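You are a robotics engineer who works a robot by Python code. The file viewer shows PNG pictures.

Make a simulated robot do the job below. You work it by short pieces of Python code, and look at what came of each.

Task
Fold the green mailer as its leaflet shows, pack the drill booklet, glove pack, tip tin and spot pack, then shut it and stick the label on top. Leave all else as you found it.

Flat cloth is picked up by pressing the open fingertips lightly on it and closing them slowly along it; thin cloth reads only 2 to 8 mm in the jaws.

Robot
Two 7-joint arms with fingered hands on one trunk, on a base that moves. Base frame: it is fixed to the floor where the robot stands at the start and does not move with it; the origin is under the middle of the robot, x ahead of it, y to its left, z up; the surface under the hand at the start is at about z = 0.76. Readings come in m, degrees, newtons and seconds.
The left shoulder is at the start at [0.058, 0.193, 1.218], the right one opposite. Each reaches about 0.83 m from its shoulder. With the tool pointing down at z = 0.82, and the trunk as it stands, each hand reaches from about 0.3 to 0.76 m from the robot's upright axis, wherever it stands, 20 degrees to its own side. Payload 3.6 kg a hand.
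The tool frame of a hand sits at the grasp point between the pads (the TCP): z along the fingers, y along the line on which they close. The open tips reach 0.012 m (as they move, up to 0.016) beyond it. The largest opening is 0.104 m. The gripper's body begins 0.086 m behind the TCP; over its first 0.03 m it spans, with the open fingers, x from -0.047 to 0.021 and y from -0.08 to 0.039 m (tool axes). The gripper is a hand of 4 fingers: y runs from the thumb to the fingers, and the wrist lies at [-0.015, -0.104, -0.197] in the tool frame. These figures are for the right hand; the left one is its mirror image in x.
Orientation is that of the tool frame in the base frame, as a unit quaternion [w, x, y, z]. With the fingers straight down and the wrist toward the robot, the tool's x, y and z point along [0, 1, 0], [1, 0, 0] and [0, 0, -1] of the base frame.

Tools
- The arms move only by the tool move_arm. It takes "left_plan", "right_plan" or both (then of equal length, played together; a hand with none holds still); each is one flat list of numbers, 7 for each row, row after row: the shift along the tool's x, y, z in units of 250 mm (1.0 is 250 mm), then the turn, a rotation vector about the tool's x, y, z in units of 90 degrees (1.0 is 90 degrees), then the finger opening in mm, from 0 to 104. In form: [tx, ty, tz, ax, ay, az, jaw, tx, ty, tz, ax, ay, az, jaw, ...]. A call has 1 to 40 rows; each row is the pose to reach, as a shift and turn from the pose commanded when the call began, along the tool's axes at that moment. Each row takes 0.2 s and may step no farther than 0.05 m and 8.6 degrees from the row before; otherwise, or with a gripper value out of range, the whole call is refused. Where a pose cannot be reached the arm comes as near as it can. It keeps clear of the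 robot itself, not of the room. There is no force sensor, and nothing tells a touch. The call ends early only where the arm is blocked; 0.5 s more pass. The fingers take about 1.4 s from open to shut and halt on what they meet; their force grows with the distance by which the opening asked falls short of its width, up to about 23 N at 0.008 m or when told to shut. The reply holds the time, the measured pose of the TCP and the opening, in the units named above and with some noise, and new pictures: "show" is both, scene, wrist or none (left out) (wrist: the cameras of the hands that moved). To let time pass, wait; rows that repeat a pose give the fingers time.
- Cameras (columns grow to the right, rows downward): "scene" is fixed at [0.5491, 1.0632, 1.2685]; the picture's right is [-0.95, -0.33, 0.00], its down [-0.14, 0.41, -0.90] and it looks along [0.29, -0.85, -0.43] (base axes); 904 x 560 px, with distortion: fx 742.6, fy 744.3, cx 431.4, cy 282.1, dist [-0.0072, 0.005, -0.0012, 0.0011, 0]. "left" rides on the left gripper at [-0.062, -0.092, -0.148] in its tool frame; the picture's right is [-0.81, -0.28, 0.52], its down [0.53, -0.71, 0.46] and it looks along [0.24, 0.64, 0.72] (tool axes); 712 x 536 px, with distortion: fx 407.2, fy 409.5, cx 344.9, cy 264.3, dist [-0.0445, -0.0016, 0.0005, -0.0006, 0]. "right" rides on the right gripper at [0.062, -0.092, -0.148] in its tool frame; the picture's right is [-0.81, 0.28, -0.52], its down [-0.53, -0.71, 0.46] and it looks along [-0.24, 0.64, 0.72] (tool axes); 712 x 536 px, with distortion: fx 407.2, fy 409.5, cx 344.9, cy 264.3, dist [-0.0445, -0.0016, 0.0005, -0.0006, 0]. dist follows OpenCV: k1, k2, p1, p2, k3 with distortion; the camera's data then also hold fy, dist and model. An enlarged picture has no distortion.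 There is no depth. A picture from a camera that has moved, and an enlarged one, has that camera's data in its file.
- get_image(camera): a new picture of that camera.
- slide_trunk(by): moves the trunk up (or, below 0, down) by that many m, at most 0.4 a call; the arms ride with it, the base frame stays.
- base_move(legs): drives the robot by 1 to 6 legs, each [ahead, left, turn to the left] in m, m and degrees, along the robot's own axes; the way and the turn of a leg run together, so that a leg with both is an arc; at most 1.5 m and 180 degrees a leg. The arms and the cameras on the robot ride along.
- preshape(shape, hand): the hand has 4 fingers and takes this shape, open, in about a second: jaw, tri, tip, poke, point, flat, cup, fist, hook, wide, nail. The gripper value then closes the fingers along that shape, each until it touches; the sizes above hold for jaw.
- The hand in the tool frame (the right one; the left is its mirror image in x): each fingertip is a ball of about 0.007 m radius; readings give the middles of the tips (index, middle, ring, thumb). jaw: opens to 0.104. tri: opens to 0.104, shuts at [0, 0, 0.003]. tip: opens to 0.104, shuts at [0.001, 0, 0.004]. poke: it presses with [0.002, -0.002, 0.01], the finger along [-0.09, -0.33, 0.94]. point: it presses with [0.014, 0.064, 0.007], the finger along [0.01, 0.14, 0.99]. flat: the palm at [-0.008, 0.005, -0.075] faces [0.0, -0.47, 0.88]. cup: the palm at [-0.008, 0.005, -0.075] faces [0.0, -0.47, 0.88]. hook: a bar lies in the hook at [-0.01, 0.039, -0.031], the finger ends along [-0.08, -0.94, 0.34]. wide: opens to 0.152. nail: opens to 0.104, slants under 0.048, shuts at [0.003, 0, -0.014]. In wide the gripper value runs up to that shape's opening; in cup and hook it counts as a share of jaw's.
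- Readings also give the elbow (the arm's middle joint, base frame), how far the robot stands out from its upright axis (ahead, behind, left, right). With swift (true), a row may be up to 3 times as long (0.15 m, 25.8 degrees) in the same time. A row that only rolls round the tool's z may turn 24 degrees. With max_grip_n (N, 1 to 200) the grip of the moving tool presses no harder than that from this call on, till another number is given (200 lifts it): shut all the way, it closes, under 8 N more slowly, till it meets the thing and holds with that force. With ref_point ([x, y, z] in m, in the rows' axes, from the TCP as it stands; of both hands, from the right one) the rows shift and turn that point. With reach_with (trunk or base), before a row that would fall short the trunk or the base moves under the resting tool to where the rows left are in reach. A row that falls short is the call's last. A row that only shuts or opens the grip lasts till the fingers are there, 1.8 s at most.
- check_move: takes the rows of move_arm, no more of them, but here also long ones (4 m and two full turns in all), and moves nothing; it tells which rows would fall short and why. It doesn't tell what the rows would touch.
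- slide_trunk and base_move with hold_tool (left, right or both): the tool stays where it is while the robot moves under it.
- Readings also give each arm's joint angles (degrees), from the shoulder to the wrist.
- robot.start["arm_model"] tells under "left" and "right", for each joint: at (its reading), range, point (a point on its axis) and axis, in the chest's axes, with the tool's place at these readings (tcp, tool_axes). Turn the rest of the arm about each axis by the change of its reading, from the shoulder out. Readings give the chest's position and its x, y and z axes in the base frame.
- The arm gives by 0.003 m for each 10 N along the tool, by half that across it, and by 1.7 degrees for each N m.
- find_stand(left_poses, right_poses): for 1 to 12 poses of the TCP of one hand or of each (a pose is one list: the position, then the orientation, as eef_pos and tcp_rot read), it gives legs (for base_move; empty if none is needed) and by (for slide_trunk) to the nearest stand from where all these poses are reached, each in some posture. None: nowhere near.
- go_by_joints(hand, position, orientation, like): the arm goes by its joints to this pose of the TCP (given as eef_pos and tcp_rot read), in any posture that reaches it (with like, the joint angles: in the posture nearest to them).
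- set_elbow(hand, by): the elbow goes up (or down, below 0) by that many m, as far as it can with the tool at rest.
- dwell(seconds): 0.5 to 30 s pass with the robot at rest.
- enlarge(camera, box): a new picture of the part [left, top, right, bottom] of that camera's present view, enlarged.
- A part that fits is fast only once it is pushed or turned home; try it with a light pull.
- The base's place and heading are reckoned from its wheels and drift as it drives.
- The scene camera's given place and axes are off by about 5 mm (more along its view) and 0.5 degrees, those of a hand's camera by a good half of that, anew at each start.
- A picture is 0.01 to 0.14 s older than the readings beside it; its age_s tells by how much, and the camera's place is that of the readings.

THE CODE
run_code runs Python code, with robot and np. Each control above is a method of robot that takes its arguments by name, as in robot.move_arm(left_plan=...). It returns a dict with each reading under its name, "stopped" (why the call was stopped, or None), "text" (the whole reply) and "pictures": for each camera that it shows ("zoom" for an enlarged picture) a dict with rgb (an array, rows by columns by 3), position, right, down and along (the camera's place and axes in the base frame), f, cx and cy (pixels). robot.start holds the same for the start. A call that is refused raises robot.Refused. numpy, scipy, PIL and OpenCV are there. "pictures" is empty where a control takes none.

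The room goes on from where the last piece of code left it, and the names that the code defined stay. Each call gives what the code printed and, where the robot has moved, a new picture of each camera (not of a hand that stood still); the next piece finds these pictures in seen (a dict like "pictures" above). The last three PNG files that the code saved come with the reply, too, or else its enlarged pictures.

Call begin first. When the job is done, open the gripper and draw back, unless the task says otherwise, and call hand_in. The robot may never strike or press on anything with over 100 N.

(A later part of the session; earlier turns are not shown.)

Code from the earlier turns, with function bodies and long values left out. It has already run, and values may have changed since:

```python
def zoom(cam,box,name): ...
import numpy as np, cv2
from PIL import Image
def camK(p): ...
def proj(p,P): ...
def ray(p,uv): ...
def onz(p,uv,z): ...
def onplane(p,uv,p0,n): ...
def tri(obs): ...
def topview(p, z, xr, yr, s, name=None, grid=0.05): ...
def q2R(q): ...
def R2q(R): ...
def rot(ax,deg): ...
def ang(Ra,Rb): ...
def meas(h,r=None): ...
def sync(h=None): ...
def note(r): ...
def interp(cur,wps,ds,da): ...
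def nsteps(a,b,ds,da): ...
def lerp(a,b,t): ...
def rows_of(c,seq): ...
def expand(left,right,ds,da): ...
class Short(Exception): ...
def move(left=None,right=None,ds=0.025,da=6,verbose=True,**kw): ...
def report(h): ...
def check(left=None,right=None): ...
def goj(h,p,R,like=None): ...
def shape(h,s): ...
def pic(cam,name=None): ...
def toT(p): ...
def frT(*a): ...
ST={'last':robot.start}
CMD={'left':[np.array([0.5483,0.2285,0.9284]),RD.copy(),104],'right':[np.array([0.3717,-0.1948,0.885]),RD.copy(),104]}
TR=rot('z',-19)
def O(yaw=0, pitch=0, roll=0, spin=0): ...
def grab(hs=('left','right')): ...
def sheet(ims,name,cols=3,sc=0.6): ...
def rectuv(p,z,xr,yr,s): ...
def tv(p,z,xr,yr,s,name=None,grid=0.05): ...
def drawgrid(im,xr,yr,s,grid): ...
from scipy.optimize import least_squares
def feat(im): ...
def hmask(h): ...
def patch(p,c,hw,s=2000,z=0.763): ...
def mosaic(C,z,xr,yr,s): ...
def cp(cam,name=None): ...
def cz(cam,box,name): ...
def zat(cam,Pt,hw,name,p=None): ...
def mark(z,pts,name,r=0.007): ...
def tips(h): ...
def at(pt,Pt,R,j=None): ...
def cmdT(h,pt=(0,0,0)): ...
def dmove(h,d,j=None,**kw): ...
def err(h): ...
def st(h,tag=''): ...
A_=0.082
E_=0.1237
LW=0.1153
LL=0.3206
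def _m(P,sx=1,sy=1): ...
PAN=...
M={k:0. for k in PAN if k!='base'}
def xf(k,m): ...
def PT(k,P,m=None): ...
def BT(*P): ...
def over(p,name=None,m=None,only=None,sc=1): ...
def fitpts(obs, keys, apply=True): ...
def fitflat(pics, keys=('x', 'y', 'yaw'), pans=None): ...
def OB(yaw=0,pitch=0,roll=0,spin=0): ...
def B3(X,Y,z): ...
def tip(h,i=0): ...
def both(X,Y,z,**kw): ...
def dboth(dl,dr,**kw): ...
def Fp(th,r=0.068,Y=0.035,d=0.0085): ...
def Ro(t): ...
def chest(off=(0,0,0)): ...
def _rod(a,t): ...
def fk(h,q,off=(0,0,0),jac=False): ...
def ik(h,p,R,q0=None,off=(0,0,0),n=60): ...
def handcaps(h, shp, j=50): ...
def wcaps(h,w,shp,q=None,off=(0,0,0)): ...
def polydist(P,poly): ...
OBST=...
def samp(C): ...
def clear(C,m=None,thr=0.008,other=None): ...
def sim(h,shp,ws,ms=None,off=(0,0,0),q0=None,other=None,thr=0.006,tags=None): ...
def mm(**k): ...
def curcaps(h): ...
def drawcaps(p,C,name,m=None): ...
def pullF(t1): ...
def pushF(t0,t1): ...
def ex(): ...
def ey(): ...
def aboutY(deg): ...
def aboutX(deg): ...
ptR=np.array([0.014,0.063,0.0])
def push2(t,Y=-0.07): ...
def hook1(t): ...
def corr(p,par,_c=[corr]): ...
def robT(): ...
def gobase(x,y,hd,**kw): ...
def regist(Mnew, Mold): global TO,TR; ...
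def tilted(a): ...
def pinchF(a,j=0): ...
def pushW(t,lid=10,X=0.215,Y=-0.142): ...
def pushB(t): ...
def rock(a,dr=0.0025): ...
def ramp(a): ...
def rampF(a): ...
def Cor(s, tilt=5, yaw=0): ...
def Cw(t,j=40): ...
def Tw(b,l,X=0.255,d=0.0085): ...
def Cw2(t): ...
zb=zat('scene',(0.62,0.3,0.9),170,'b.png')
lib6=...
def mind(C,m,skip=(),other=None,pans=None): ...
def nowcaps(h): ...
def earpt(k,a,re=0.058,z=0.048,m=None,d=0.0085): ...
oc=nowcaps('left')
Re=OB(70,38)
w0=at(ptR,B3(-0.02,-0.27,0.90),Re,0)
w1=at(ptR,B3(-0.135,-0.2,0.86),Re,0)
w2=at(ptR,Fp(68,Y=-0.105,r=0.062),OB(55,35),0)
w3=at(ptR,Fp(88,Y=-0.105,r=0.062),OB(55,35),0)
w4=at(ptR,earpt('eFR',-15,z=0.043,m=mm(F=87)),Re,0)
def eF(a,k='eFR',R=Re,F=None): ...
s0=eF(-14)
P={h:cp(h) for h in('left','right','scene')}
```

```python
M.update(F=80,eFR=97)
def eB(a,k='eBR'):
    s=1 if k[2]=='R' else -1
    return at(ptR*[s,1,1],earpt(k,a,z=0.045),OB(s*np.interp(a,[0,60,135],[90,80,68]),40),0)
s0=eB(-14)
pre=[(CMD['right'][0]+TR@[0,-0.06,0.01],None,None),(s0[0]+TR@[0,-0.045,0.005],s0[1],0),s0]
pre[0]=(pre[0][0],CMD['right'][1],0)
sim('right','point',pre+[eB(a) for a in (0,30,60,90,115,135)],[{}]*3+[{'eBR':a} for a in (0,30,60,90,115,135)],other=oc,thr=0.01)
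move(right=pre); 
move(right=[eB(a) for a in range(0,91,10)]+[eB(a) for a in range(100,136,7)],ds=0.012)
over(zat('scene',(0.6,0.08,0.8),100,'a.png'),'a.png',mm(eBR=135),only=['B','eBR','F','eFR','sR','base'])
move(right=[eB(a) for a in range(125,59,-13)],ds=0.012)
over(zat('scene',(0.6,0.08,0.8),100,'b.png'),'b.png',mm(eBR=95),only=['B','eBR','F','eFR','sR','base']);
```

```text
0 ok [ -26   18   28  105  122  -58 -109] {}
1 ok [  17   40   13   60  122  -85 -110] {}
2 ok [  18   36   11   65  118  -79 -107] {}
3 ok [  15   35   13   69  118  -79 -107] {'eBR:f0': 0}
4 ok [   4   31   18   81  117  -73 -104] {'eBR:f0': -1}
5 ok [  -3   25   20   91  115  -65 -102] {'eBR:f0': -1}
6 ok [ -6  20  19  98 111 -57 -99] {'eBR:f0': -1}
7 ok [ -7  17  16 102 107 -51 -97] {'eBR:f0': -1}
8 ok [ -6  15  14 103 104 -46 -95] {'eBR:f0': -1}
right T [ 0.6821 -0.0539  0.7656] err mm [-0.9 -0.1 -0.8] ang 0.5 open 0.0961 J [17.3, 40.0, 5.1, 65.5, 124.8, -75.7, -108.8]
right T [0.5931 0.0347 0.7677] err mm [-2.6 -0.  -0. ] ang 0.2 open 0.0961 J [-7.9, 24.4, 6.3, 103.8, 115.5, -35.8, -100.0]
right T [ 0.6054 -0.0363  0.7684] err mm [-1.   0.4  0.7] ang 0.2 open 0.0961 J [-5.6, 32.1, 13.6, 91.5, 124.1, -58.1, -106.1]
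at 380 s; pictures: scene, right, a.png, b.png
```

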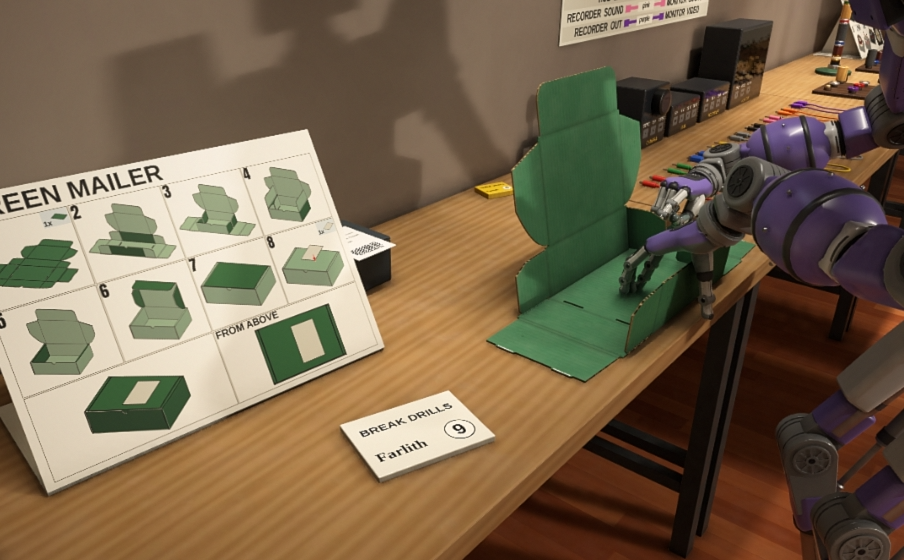

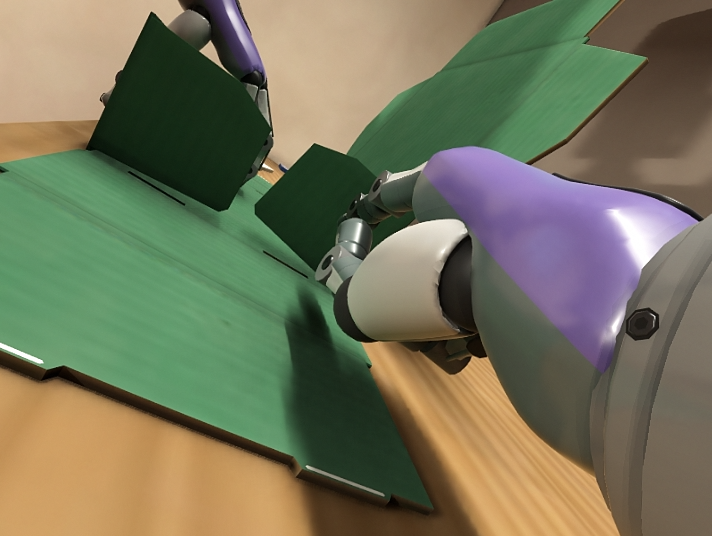

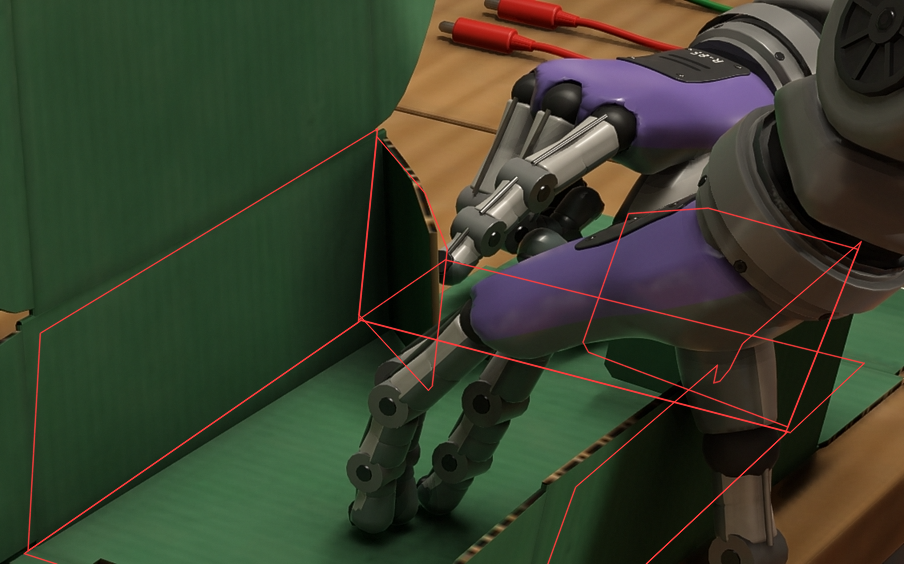

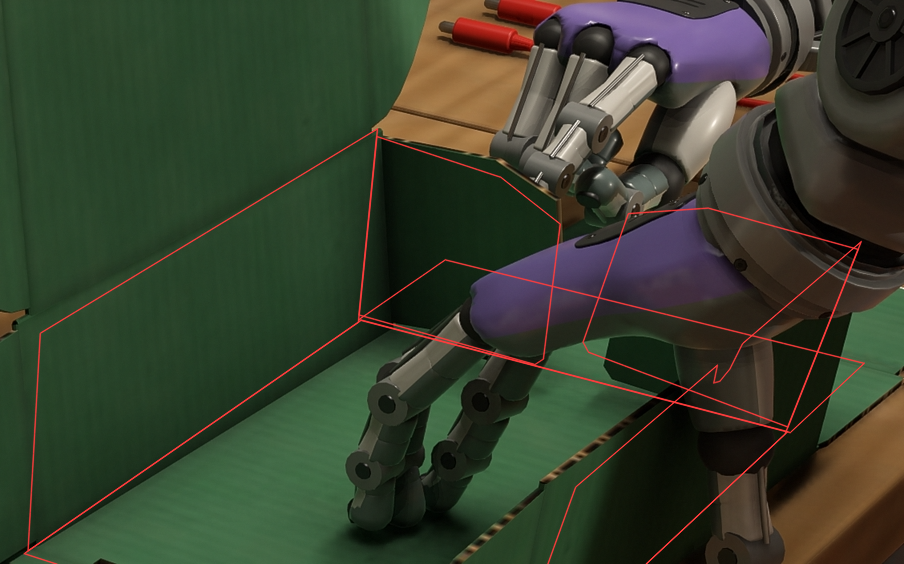

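```python
lib7=r'''
def _free():
    o={}
    for k,(par,h,ax,P) in PAN.items():
        L=[]
        for i in range(len(P)):
            a,b=np.array(P[i]),np.array(P[(i+1)%len(P)])
            def on(hh,aa):
                c=1 if aa[0] else 0
                return abs(a[c]-hh[c])<1e-4 and abs(b[c]-hh[c])<1e-4
            if par and on(h,ax): continue
            if any(v[0]==k and on(v[1],v[2]) for v in PAN.values()): continue
            L.append(i)
        o[k]=L
    return o
FREE=_free()
def visible(p,W,K,m,caps):
    c=toT(p['position']); D=W-c; ok=np.ones(len(W),bool)
    for k in PAN:
        R,t=xf(k,m); n=R[:,2]; s=((t-c)@n)/(D@n+1e-12); H=(c+D*s[:,None]-t)@R; H[:,2]=0
        ok&=~((s>0)&(s<1-0.003/np.linalg.norm(D,axis=1))&(polydist(H,PAN[k][3])<0.002)&(K!=k))
    if caps is not None:
        P,r,n=caps; keep=np.linalg.norm(P-c,axis=1)>r+0.012; P=P[keep][::2];r=r[keep][::2]
        s=np.clip(((P-c)@D.T)/(D*D).sum(1),0,1); d=np.linalg.norm((P-c)[:,None]-s[...,None]*D,axis=2)
        ok&=~(d<r[:,None]+0.004).any(0)
    return ok
def fit(pics,keys,rngs=(0.012,0.006,0.003),pans=None,show=True,caps=None,prior=0.02):
    Q=[];N=[];K=[]
    for k,segs in FREE.items():
        if pans and k not in pans: continue
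        Pp=np.array(PAN[k][3]); c=Pp.mean(0)
        for i in segs:
            a,b=Pp[i],Pp[(i+1)%len(Pp)]; L=np.linalg.norm(b-a); d=(b-a)/L
            for t in np.arange(0.003,L-0.002,0.005): Q.append(a+d*t);N.append(d);K.append(k)
    Q=np.array(Q);N=np.array(N);K=np.array(K)
    def world(m,Q,K,z=None):
        W=np.zeros((len(Q),3))
        for k in set(K): W[K==k]=PT(k,Q[K==k] if z is None else np.c_[Q[K==k],z[K==k]],m)
        return W
    caps=caps or samp(nowcaps('left')+nowcaps('right'))
    G=[cv2.GaussianBlur(np.dstack([feat(p['rgb'])*6,np.log(p['rgb'].astype(np.float32).sum(2)+15)]),(0,0),0.7) for p in pics]
    scl=np.array([0.001 if k in('x','y','dz') else 1. for k in keys]); v0=np.array([M.get(k,0) for k in keys])/scl
    for rng in rngs:
        obs=[]
        for p,g in zip(pics,G):
            c=toT(p['position']); W=world(M,Q,K); nz=world(M,Q,K,np.ones(len(Q)))-W; cosv=((c-W)*nz).sum(1)/np.linalg.norm(c-W,axis=1)
            z=np.sign(cosv)*0.0012; W=world(M,Q,K,z)
            u=proj(p,frT(W)); u2=proj(p,frT(world(M,Q+N*0.001,K,z))); d=u2-u; d/=np.linalg.norm(d,axis=1,keepdims=True)+1e-9; n=np.c_[d[:,1],-d[:,0]]
            cen=np.array([np.mean(PAN[k][3],0) for k in K]); ui=proj(p,frT(world(M,Q+(cen-Q)*0.05,K,z))); n*=-np.sign(((ui-u)*n).sum(1))[:,None]
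            ppm=p['f']/((frT(W)-p['position'])@p['along']); ok=visible(p,W,K,M,caps)&(u.min(1)>3)&(u[:,0]<g.shape[1]-4)&(u[:,1]<g.shape[0]-4)&(abs(cosv)>0.08)
            idx=[];tg=[]
            for i in np.where(ok)[0]:
                R_=max(2.5,rng*ppm[i]); ss=np.arange(-R_-1.5,R_+1.5,0.5); pts=(u[i]+ss[:,None]*n[i]).astype(np.float32)
                if pts.min()<0 or pts[:,0].max()>g.shape[1]-1 or pts[:,1].max()>g.shape[0]-1: continue
                v=cv2.remap(g,pts[None,:,0],pts[None,:,1],cv2.INTER_LINEAR)[0]
                gr=np.maximum(v[:-4,0]-v[4:,0],0)+0.5*abs(v[4:,1]-v[:-4,1]); gr*=(v[:-4,0]>0.3); s2=ss[2:-2]
                j=np.argmax(gr*(1-0.4*(s2/R_)**2))
                if gr[j]>0.12: idx.append(i);tg.append(u[i]+s2[j]*n[i])
            if idx: obs.append((p,np.array(idx),np.array(tg),n[idx],ppm[idx],z[idx]))
        def f(v):
            m=dict(M); m.update(zip(keys,v*scl))
            return np.r_[np.concatenate([((proj(p,frT(world(m,Q[i],K[i],z)))-tg)*n).sum(1)/ppm*1000 for p,i,tg,n,ppm,z in obs]),(v-v0)*prior]
        s=least_squares(f,np.array([M.get(k,0) for k in keys])/scl,loss='cauchy',f_scale=max(0.7,rng*200)); M.update(zip(keys,[float(x) for x in s.x*scl]))
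    cnt={}
    for o in obs:
        for k in K[o[1]]: cnt[str(k)]=cnt.get(str(k),0)+1
    if show: print('fit',{k:round(M[k],4 if k in('x','y','dz') else 1) for k in keys},'med %.2f'%np.median(abs(s.fun[:-len(keys)])),cnt)
def over2(p,name=None,m=None,sc=1):
    m=m or M; im=np.ascontiguousarray(p['rgb']).copy()
    if sc!=1: im=cv2.resize(im,None,fx=sc,fy=sc,interpolation=cv2.INTER_CUBIC)
    for k in PAN:
        P=np.array(PAN[k][3]); Q=np.concatenate([np.linspace(P[i],P[(i+1)%len(P)],max(2,int(np.linalg.norm(P[i]-P[(i+1)%len(P)])/0.004))) for i in range(len(P))])
        W=PT(k,Q,m); ok=visible(p,W,np.array([k]*len(W)),m,None); u=(proj(p,frT(W))+0.5)*sc-0.5
        for a in u[ok]:
            if abs(a).max()<3000: cv2.circle(im,(int(round(a[0])),int(round(a[1]))),1,(255,50,50),-1)
    if name: Image.fromarray(im).save(name)
    return im
def look(): 
    robot.dwell(seconds=0.5); return {h:cp(h) for h in('left','right','scene')}
'''
exec(lib7); open('/workdir/lib7.py','w').write(lib7)
dmove('right',(0,-0.03,0.02),verbose=False)
move(left=[(CMD['left'][0]+[0,0,0.02],None,None),(CMD['left'][0]+[0,0,0.10],None,None),(frT(0.45,0.36,0.93),O(-10,0),104)],right=[(CMD['right'][0]+[0,0,0.02],None,None),(CMD['right'][0]+[0,0,0.10],None,None),(frT(0.58,-0.08,0.93),O(45,0),0)])
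sync()
P=look(); M.update(yaw=-4,x=0.57,B=82,eBR=95,F=81)
fit(list(P.values()),['x','y','yaw','F','B','lid','eFR','eBR','eFL','eBL','wL','wR','tuck'])
over2(P['left'],'a.png');over2(P['right'],'b.png');over2(P['scene'],'c.png');
```

```text
!! SHORT time_s: 386.1
left_eef_pos: [0.5412, 0.1764, 0.9224]
left_tcp_rot: [-0.003, 0.86, 0.51, -0.002]
left_opening: 0.0972
left_shape: jaw
left_fingertips: [[-0.0057, 0.0574, 0.0034], [0.0114, 0.0586, 0.0045], [0.0274, 0.0601, -0.0008], [0.0002, -0.0596, 0.0008]]
left_joint angles: [62.2, 63.1, -53.7, 135.2, 51.7, -63.0, 26.2]
left_elbow: [0.2586, 0.4487, 1.099]
right_eef_pos: [0.5329, -0.2631, 0.9188]
right_tcp_rot: [0.016, 0.467, 0.881, 0.079]
right_opening: 0.0961
right_shape: point
right_fingertips: [[0.0139, 0.0623, 0.0007], [-0.0107, -0.0072, -0.0582], [-0.0246, -0.0103, -0.063], [0.0184, 0.031, -0.0267]]
right_joint angles: [-46.8, 54.7, 46.8, 143.8, 62.3, -37.8, 2.4]
right_elbow: [0.1877, -0.5027, 1.1432]
right hand out of reach, approached as far as the arm can: row 13 (row 13: joint 4 at its end (1 is at the shoulder); short by 0.008 m and 7.0 degrees)
left joints allow a turn about the tool's z of: [210.0, -60.0]
right joints allow a turn about the tool's z of: [0.0, -230.0]
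trunk travel left (down, up): [-0.445, 0.091]
robot x, y, heading: [0.1827, -0.0374, 11.6]
stands out: [0.471, 0.26, 0.531, 0.534]
chest position: [0.2222, -0.0274, 1.2221]
chest axes: [[0.8959, 0.1843, -0.4043], [-0.2015, 0.9795, 0.0], [0.396, 0.0815, 0.9146]]
Traceback (most recent call last):
  File "code69", line 84, in <module>
    move(left=[(CMD['left'][0]+[0,0,0.02],None,None),(CMD['left'][0]+[0,0,0.10],None,None),(frT(0.45,0.36,0.93),O(-10,0),104)],right=[(CMD['right'][0]+[0,0,0.02],None,None),(CMD['right'][0]+[0,0,0.10],None,None),(frT(0.58,-0.08,0.93),O(45,0),0)])
    ~~~~^^^^^^^^^^^^^^^^^^^^^^^^^^^^^^^^^^^^^^^^^^^^^^^^^^^^^^^^^^^^^^^^^^^^^^^^^^^^^^^^^^^^^^^^^^^^^^^^^^^^^^^^^^^^^^^^^^^^^^^^^^^^^^^^^^^^^^^^^^^^^^^^^^^^^^^^^^^^^^^^^^^^^^^^^^^^^^^^^^^^^^^^^^^^^^^^^^^^^^^^^^^^^^^^^^^^^^^^^^^^^^^^^^^^^^^^^^^^^^
Short
at 386 s; pictures: scene, right, left
```

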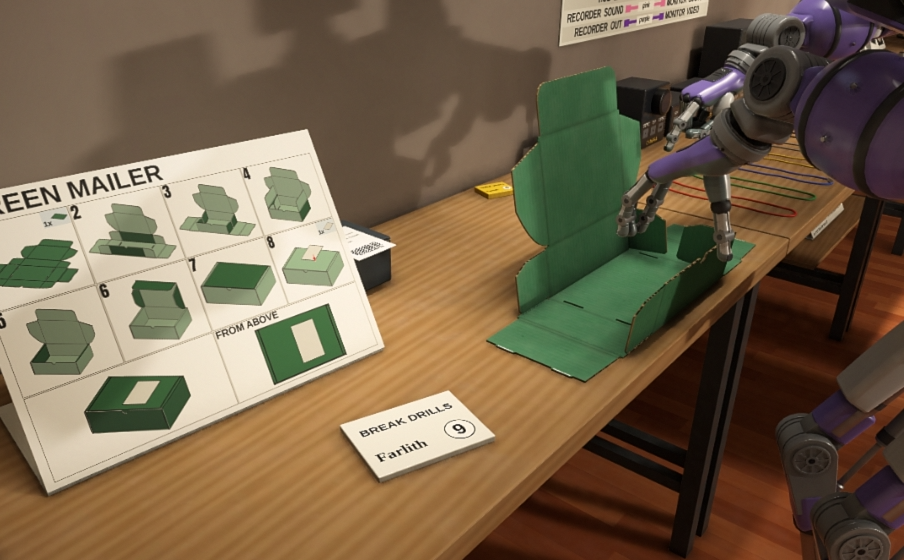

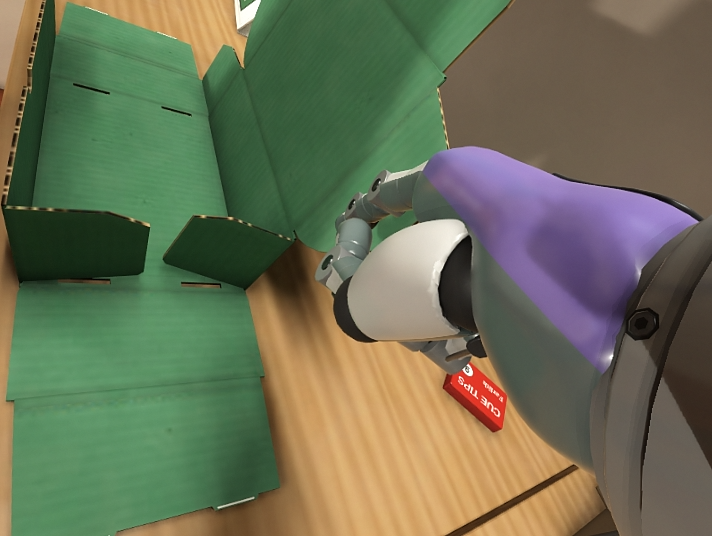

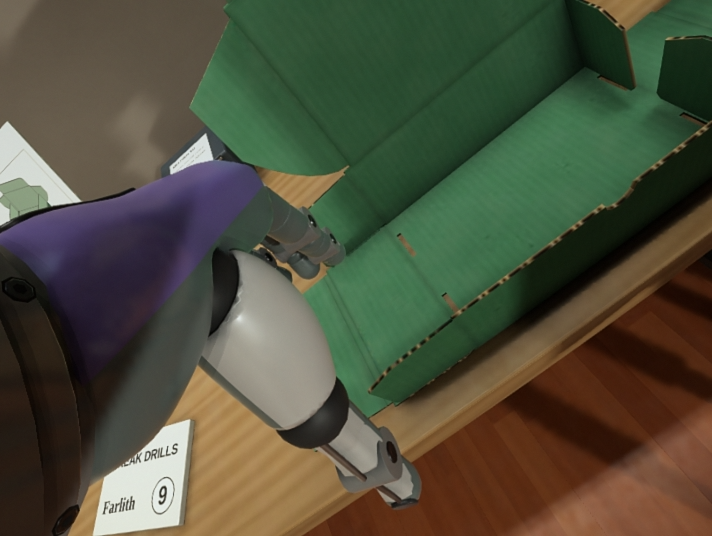

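```python
sync()
P=look(); M.update(yaw=-4,x=0.57,B=82,eBR=102,F=81)
fit(list(P.values()),['x','y','yaw','F','B','lid','eFR','eBR','eFL','eBL','wL','wR','tuck'])
over2(P['left'],'a.png');over2(P['right'],'b.png');over2(P['scene'],'c.png');
```

```text
fit {'x': 0.5596, 'y': 0.1763, 'yaw': -3.4, 'F': 83.9, 'B': 78.7, 'lid': 1.0, 'eFR': 94.1, 'eBR': 100.6, 'eFL': -0.3, 'eBL': 0.6, 'wL': 1.1, 'wR': 0.1, 'tuck': 0.6} med 0.60 {'F': 109, 'eFL': 82, 'eBL': 91, 'wL': 84, 'sL': 59, 'tL': 6, 'iL': 125, 'eFR': 83, 'eBR': 98, 'sR': 51, 'tR': 4, 'iR': 80, 'tuck': 77, 'wR': 51}
at 390 s; pictures: scene, a.png, b.png, c.png
```

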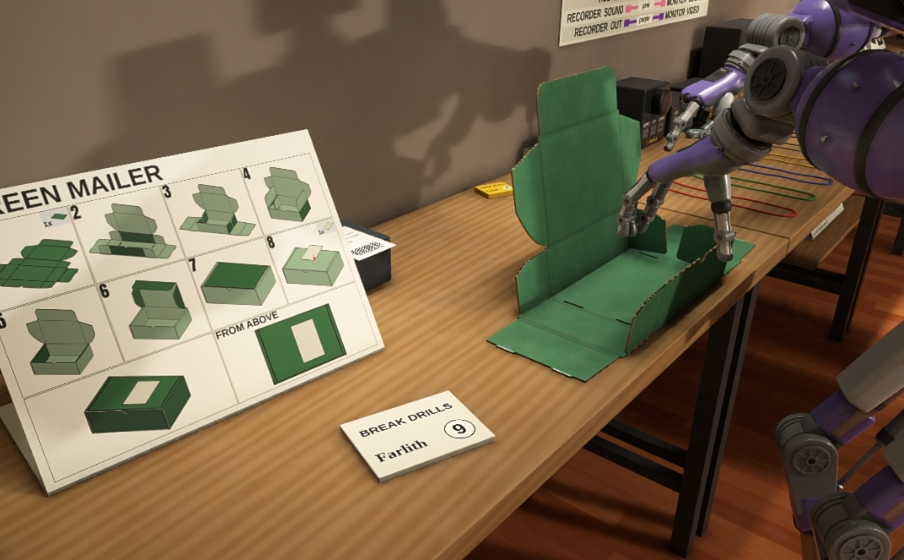

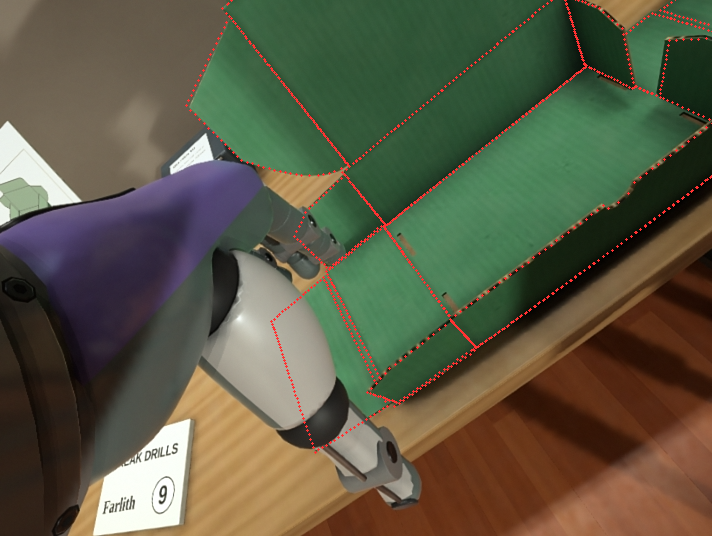

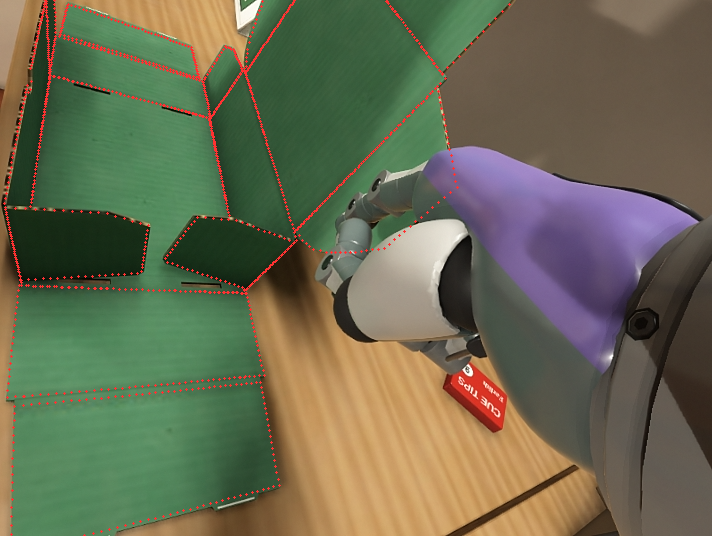

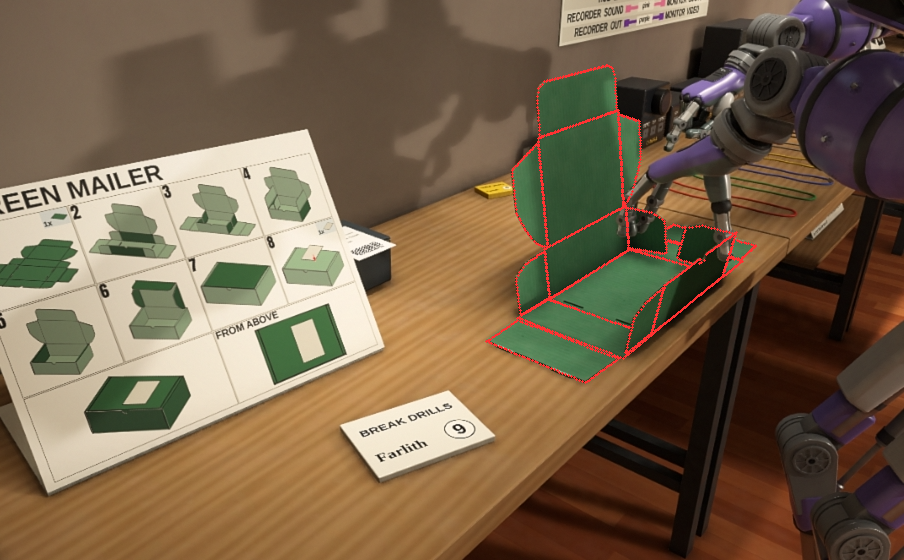

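```python
KEYS=['x','y','yaw','F','B','lid','eFR','eBR','eFL','eBL','wL','wR','tuck']
def rel(a,l,z):
    c=robT(); return frT(np.array([c[0],c[1],0])+rot('z',c[2])@np.array([a,l,z]))
def Orel(yaw=0,pitch=0): return O(robT()[2]+yaw,pitch)
gobase(0.06,0.024,30.6)
shape('right','jaw')
goj('right',rel(0.40,-0.28,0.93),Orel(10,0),like=[30,35,-15,130,25,-85,25])
goj('left',rel(0.40,0.28,0.93),Orel(-10,0),like=[30,35,-15,130,25,-85,25])
gobase(0.04,0.17,0)
gobase(0.06,0.324,-30); 
for h in('left','right'): print(h,toT(meas(h)[0]))
```

```text
base [ 0.0612  0.0241 30.4385] None
right jaw 0.0921 [[0.0054, 0.0596, 0.0024], [-0.0109, 0.0493, 0.0037], [-0.0279, 0.0522, 0.0016], [0.0008, -0.0545, 0.0026]] None
right T [ 0.5475 -0.0143  0.9301] err mm [-0.   0.4  0.1] ang 0.2 open 0.1025 J [16.5, 51.9, 6.9, 134.9, 45.9, -79.8, 21.4]
left T [0.2639 0.4689 0.9297] err mm [ 0.1  0.8 -0.3] ang 0.2 open 0.0972 J [15.7, 50.3, 8.1, 135.5, 45.3, -80.6, 20.6]
base [ 0.0401  0.1738 -0.7615] None
base [  0.061    0.3278 -30.2615] None
left [0.5463 0.3684 0.9284]
right [ 0.2658 -0.1169  0.9301]
at 407 s; pictures: scene, right, left
```

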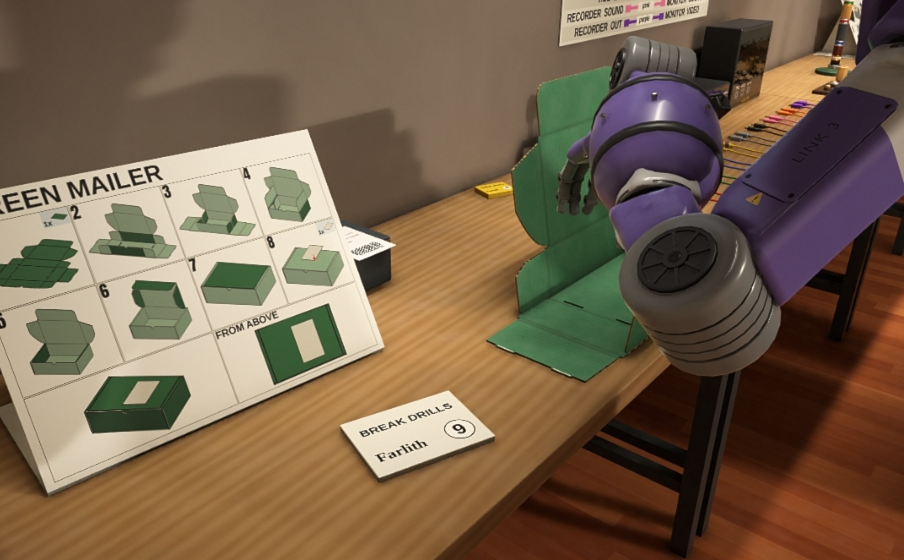

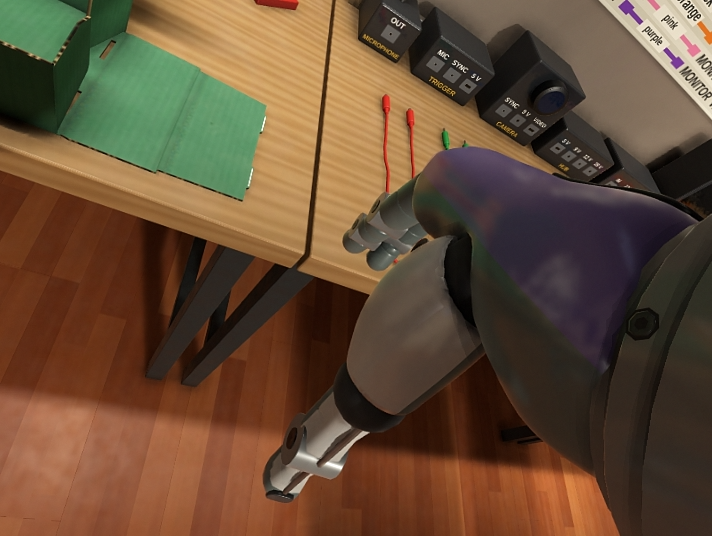

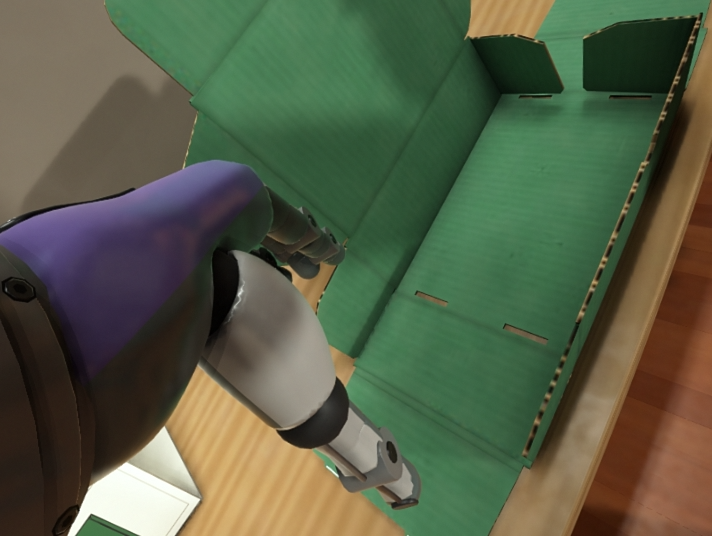

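```python
move(left=[(frT(0.48,0.47,0.93),O(-50,0),104)],right=[(frT(0.36,-0.02,0.93),O(0,0),104)])
gobase(0.17,0.324,-30)
def rereg(cams=('left','right')):
    Mo=dict(M); P=look(); fit([P[c] for c in cams],['x','y','yaw'],rngs=(0.02,0.01,0.005,0.003)); regist(dict(M),Mo); M.update(Mo); P['scene']=cp('scene'); return P
P=rereg()
over2(P['left'],'a.png');over2(P['right'],'b.png');
```

```text
left T [0.4794 0.47   0.931 ] err mm [-0.6 -0.   1. ] ang 0.3 open 0.0972 J [-18.2, 40.3, 45.3, 142.4, 66.2, -74.9, -8.1]
right T [ 0.3583 -0.0201  0.9307] err mm [-1.7 -0.1  0.7] ang 0.4 open 0.0977 J [42.4, 40.8, -21.7, 130.4, 43.1, -85.6, 15.2]
base [  0.1709   0.3257 -30.2615] None
fit {'x': 0.5618, 'y': 0.173, 'yaw': -4.5} med 0.36 {'eBL': 41, 'wL': 43, 'sL': 18, 'tL': 2, 'iL': 60, 'eFR': 28, 'eBR': 54, 'F': 16, 'wR': 41, 'sR': 30, 'tR': 2, 'iR': 21}
drift 2.1917269263662664 -3.3207919753733552 -1.0842431667725956
at 416 s; pictures: scene, right, left, a.png, b.png
```

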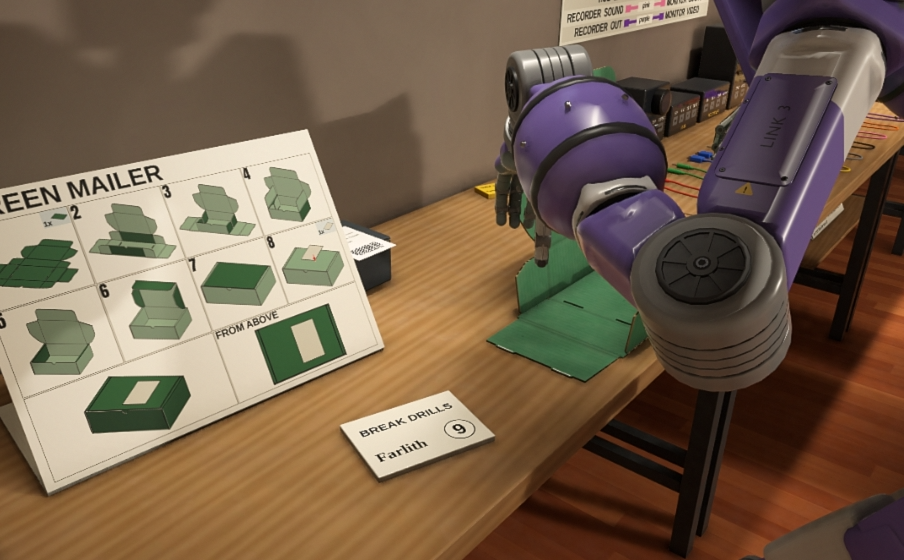

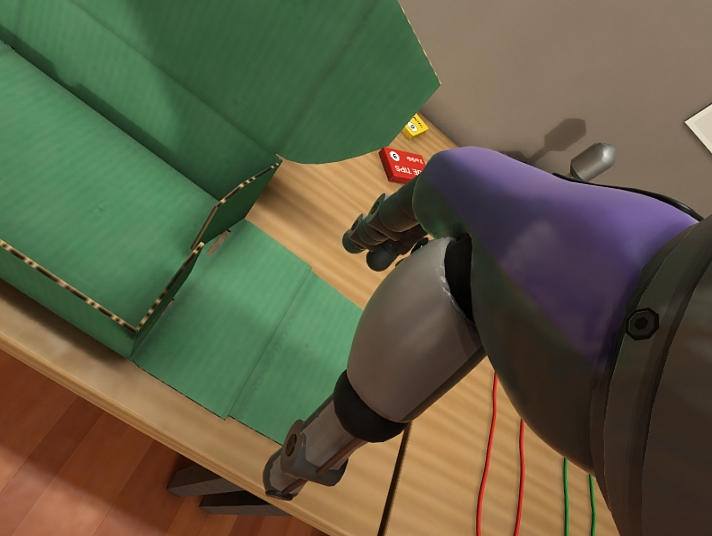

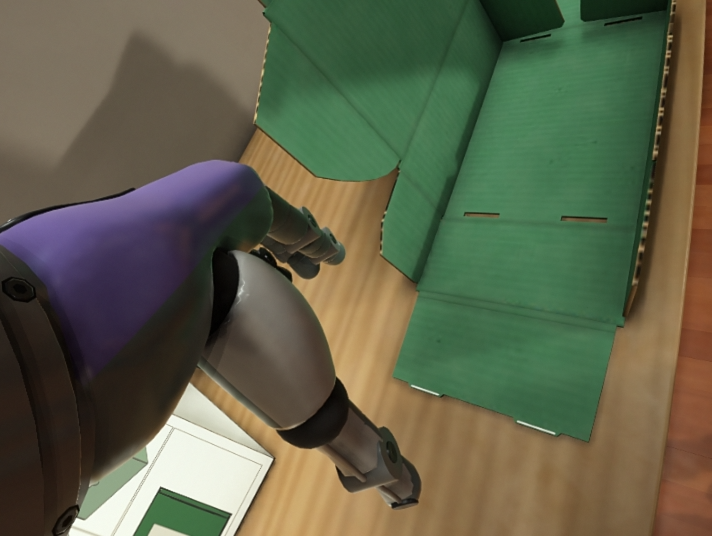

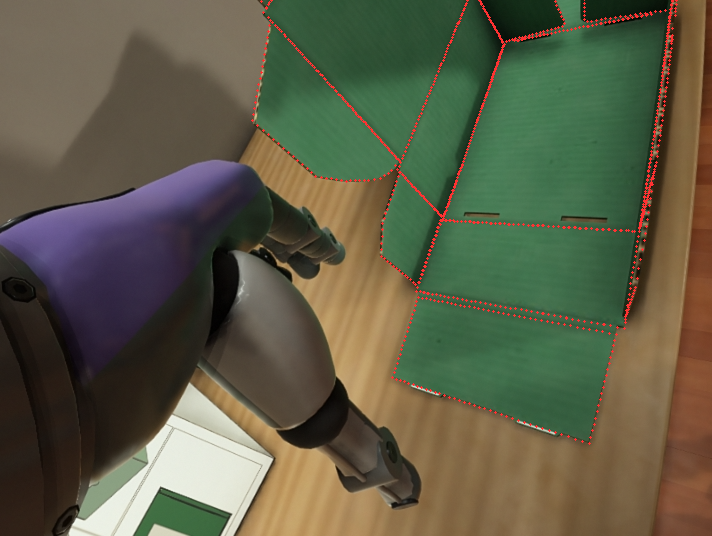

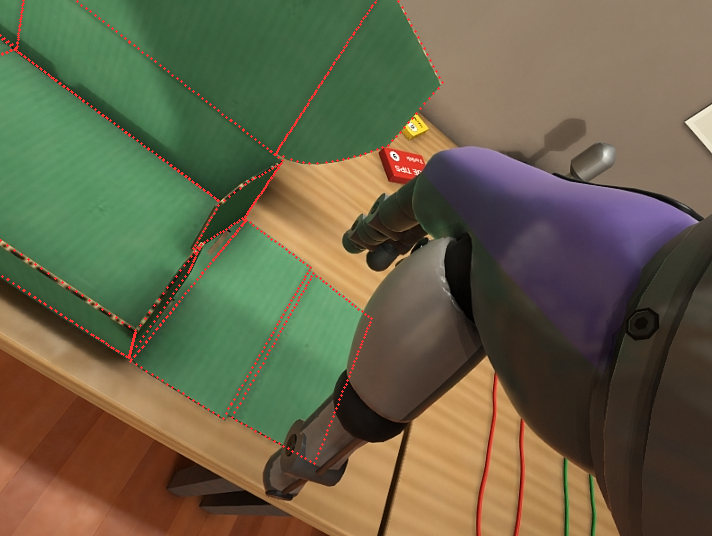

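```python
OBST['book']=((0.51,0.57,0.76),(0.68,0.745,0.775))
holdR=(frT(B3(-0.005,-0.025,0.7745)),OB(65),90)
q=sim('right','jaw',[holdR],thr=0.015); oc=wcaps('right',holdR,'jaw',q[0])
ReL=OB(-70,38)
def eFl(a): return eF(a,'eFL',ReL,F=M['F'])
sim('left','point',[eFl(a) for a in (-14,0,45,90,135)],[{'eFL':max(a,0)} for a in (-14,0,45,90,135)],other=oc,thr=0.012)
sim('left','point',[eB(a,'eBL') for a in (-14,0,30,60,90,115,135)],[{'eFL':95,'eBL':max(a,0)} for a in (-14,0,30,60,90,115,135)],other=oc,thr=0.012);
```

```text
0 ok [ 55  18 -51  90  60 -69 -46] {'base:f0': 0, 'base:f2': 0, 'base:th': 0, 'base:f1': 0, 'table:f0': 3, 'table:f2': 3, 'table:th': 2, 'table:f1': 3}
0 ok [ -23    8   29  107  110  -67 -108] {}
1 ok [ -21    9   29  106  110  -67 -106] {'eFL:f0': -1}
2 ok [ -15   13   28  104  108  -65 -101] {'eFL:f0': -1}
3 ok [-11  13  23 106 104 -60 -96] {'eFL:f0': -1}
4 ok [-11  10  17 109  98 -55 -94] {'eFL:f0': 0}
0 ok [  35   35    6   47  112  -89 -112] {'eBL:f0': 11, 'leaf:flange': -18}
1 ok [  30   35    8   53  113  -88 -110] {'eBL:f0': -2, 'leaf:flange': -4}
2 ok [  16   32   16   70  114  -80 -104] {'eBL:f0': -1}
3 ok [  7  27  19  84 112 -72 -99] {'eBL:f0': -1}
4 ok [  2  22  19  93 108 -65 -96] {'eBL:f0': -1}
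5 ok [  1  19  17  97 104 -58 -93] {'eBL:f0': -1}
6 ok [  2  16  16  99 101 -54 -91] {'eBL:f0': -1}
at 416 s; pictures: none, as the robot has not moved
```

```python
OBST['leaf']=((0.755,0.55,0.76),(0.98,0.95,0.80)); OBST['leaf2']=((0.77,0.55,0.80),(0.98,0.95,0.88)); OBST['leaf3']=((0.795,0.55,0.88),(0.98,0.95,1.04))
def hold(h,w,press=0.005,top=0.90):
    z=w[0][2]
    move(**{h:[(np.r_[w[0][:2],top],w[1],w[2])]},verbose=False); sync(h)
    move(**{h:[(w[0]+[0,0,0.01],w[1],w[2])]},verbose=False,ds=0.02)
    move(**{h:[(w[0]-[0,0,press],w[1],w[2])]},ds=0.005); print(toT(tips(h))[:,2])
hold('right',holdR,0.0055)
shape('left','point'); sync('left')
s0=eFl(-14)
move(left=[(s0[0]+TR@[0,0.04,0.11],ReL,0),(s0[0]+TR@[0,0.03,0.0],ReL,0),s0]); print(clear(nowcaps('left'),thr=0.012))
move(left=[eFl(a) for a in range(0,91,10)]+[eFl(a) for a in (100,108,116,124,131)],ds=0.012)
over2(cp('right'),'a.png',mm(eFL=131))
move(left=[eFl(a) for a in range(125,59,-13)],ds=0.012)
M['eFL']=92; P=look(); fit(list(P.values()),['x','y','yaw','F','B','eFL','eBL'])
over2(P['right'],'b.png');over2(P['left'],'c.png');
```

```text
right T [0.5551 0.1534 0.7732] err mm [1.9 1.7 4.2] ang 0.6 open 0.091 J [54.4, 17.3, -50.5, 88.7, 60.7, -69.1, -47.1]
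[0.7691 0.7706 0.7742 0.7697]
left point 0.0002 [[-0.0132, 0.0607, 0.0022], [0.0103, -0.0065, -0.0554], [0.0252, -0.0094, -0.0565], [-0.0183, 0.033, -0.0274]] None
left T [0.4635 0.4125 0.7613] err mm [ 2.6  0.5 -2.6] ang 0.3 open 0.0002 J [-25.2, 13.1, 24.3, 106.4, 115.4, -61.1, -110.6]
{'eFL:f0': 11}
left T [0.5282 0.323  0.7706] err mm [ 1.3  0.9 -0.9] ang 0.1 open 0.0957 J [-11.8, 16.0, 13.5, 108.8, 103.2, -49.6, -95.5]
left T [0.5291 0.3919 0.7707] err mm [ 1.5  1.8 -0.5] ang 0.1 open 0.0957 J [-15.7, 18.6, 22.0, 104.1, 112.5, -57.6, -101.9]
fit {'x': 0.5595, 'y': 0.1753, 'yaw': -3.2, 'F': 82.5, 'B': 78.1, 'eFL': 83.8, 'eBL': -0.5} med 0.79 {'F': 85, 'tuck': 134, 'eFL': 66, 'eBL': 81, 'wL': 70, 'sL': 51, 'tL': 4, 'iL': 98, 'wR': 67, 'sR': 29, 'tR': 2, 'iR': 33, 'eFR': 17, 'eBR': 16}
at 435 s; pictures: scene, right, left, a.png, b.png, c.png
```

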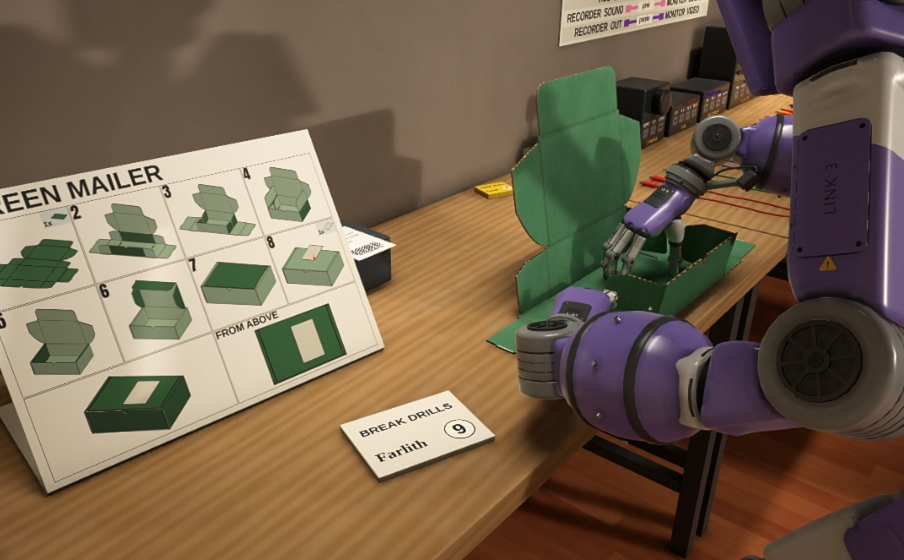

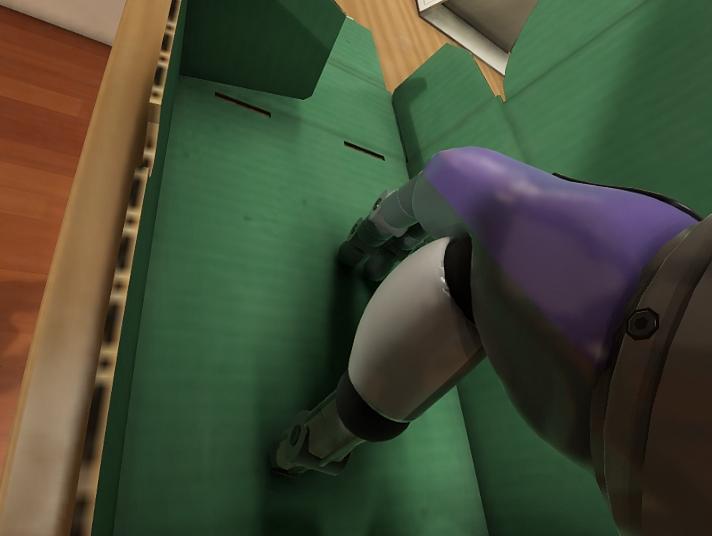

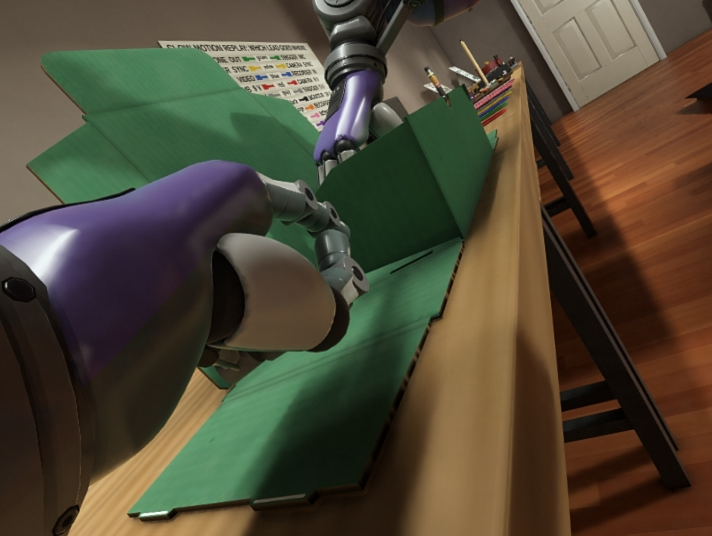

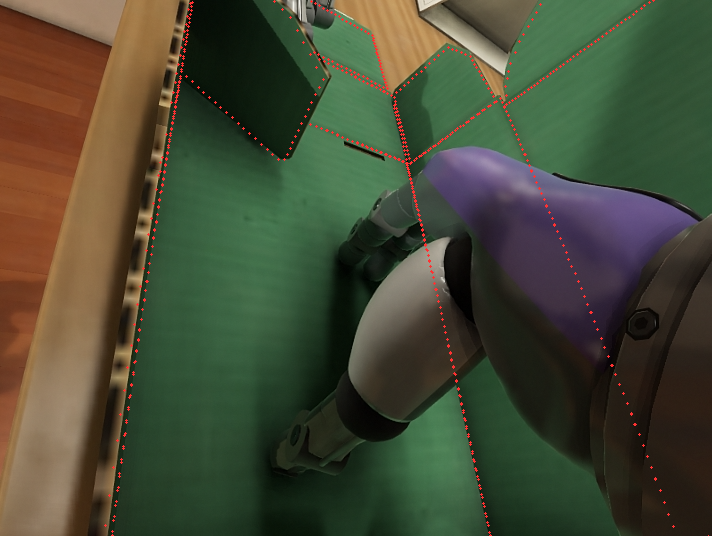

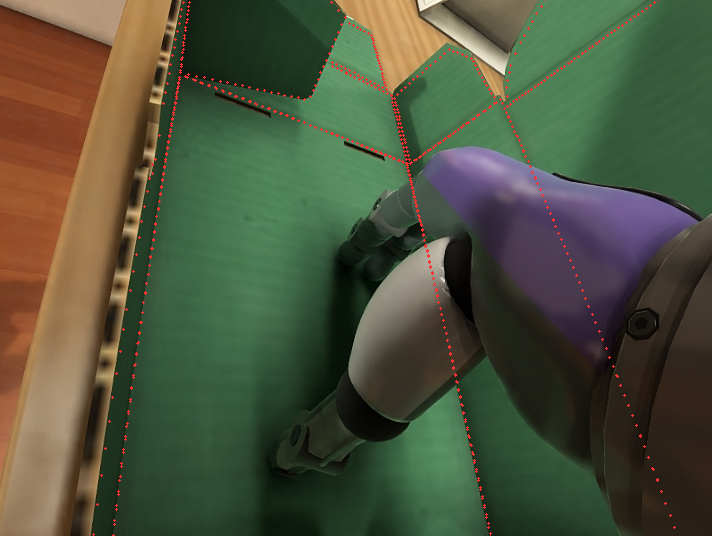

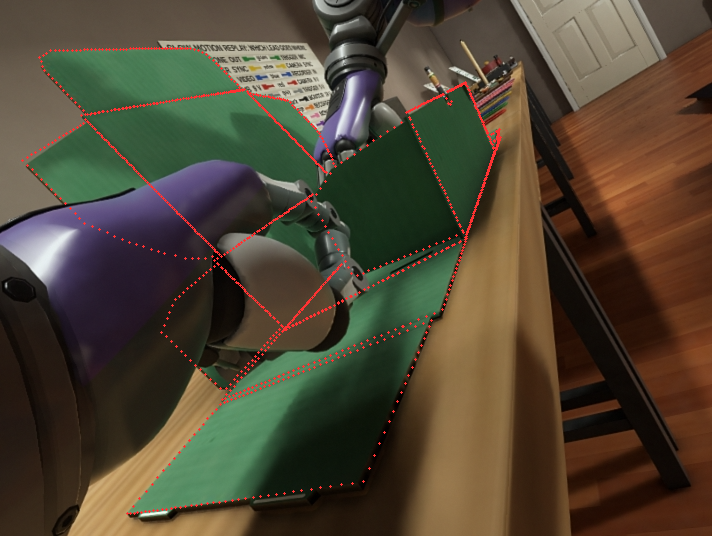

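```python
move(left=[eFl(a) for a in (75,90,105,118,128,134,139)],ds=0.012,verbose=False); robot.dwell(seconds=1)
move(left=[eFl(a) for a in range(125,59,-13)],ds=0.012)
def eBl(a): return at(ptR*[-1,1,1],earpt('eBL',a,z=0.045),OB(-np.interp(a,[0,60,135],[82,78,68]),40),0)
s0=eBl(-12)
pre=[(CMD['left'][0]+TR@[0,0.055,0.01],CMD['left'][1],0),(s0[0]+TR@[-0.02,0.04,0.01],s0[1],0),(s0[0]+TR@[0,0.03,0.005],s0[1],0),s0]
oc=nowcaps('right'); M['eFL']=92
sim('left','point',pre+[eBl(a) for a in (0,30,135)],[{}]*4+[{'eBL':a} for a in (0,30,135)],other=oc,thr=0.015);
```

```text
left T [0.5249 0.3891 0.771 ] err mm [-0.8  0.1 -1.2] ang 0.2 open 0.0961 J [-16.3, 18.6, 21.7, 104.7, 112.6, -57.2, -101.9]
0 ok [ -19   20   29  102  117  -65 -104] {}
1 ok [  17   36   17   64  117  -82 -107] {'eBL:f0': 9}
2 ok [  23   36   14   58  116  -82 -108] {'eBL:f0': 10}
3 ok [  24   33   12   60  114  -79 -106] {'eBL:f0': 6, 'eBL:th': 12}
4 ok [  21   33   14   64  114  -79 -105] {'eBL:f0': -4, 'eBL:th': 13}
5 ok [  11   30   18   76  114  -75 -102] {'eBL:f0': -1}
6 ok [  2  18  14  99 102 -52 -91] {'eBL:f0': -1}
at 442 s; pictures: scene
```

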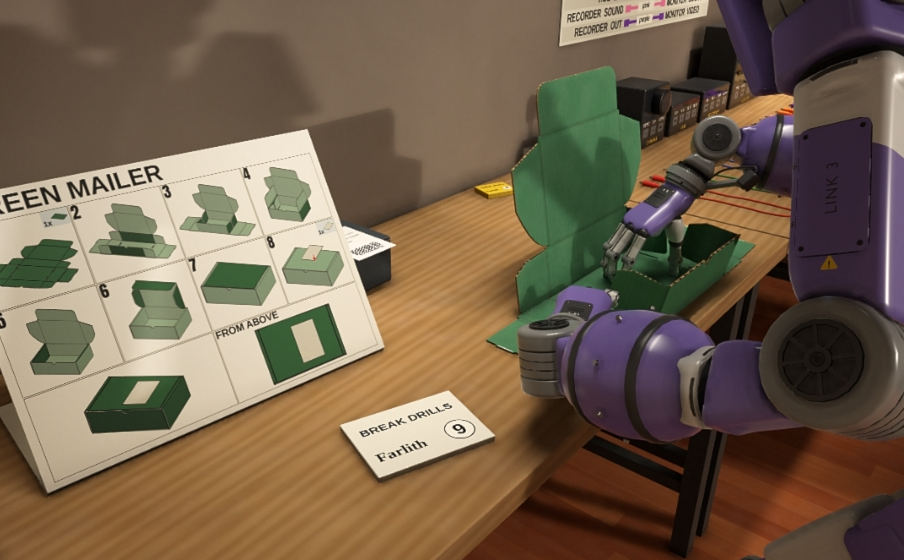

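```python
move(left=pre)
move(left=[eBl(a) for a in range(0,91,10)]+[eBl(a) for a in range(100,136,7)],ds=0.012); robot.dwell(seconds=1)
move(left=[eBl(a) for a in range(125,59,-13)],ds=0.012)
dmove('left',(0,0.03,0.03),verbose=False); move(left=[(frT(0.56,0.47,0.88),O(-60,15),0)])
M['eBL']=92; P=look(); fit(list(P.values()),KEYS)
over2(P['right'],'b.png');over2(P['left'],'c.png');
```

```text
left T [0.6906 0.3982 0.7606] err mm [ 0.1  1.4 -1. ] ang 0.3 open 0.0961 J [23.4, 34.0, 11.0, 60.6, 115.6, -78.0, -106.8]
left T [0.6079 0.312  0.7744] err mm [ 0.5  0.5 -1.2] ang 0.2 open 0.0 J [0.5, 21.6, 11.0, 98.8, 106.8, -47.8, -93.2]
left T [0.6208 0.3839 0.7757] err mm [-0.4  1.5  0.4] ang 0.2 open 0.0 J [4.2, 29.8, 16.2, 85.7, 116.2, -66.5, -100.5]
left T [0.5601 0.4711 0.8779] err mm [ 0.1  1.1 -2.1] ang 0.4 open 0.0 J [-38.9, 38.4, 41.8, 132.8, 88.5, -41.2, -46.1]
fit {'x': 0.5616, 'y': 0.1766, 'yaw': -3.2, 'F': 76.2, 'B': 79.6, 'lid': 1.6, 'eFR': 90.7, 'eBR': 96.3, 'eFL': 95.5, 'eBL': 98.5, 'wL': 6.4, 'wR': 1.3, 'tuck': 2.8} med 0.52 {'tuck': 76, 'eFL': 75, 'eBL': 76, 'wL': 27, 'sL': 60, 'tL': 4, 'iL': 134, 'eFR': 16, 'eBR': 12, 'wR': 38, 'F': 27}
at 456 s; pictures: scene, left, b.png, c.png
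```

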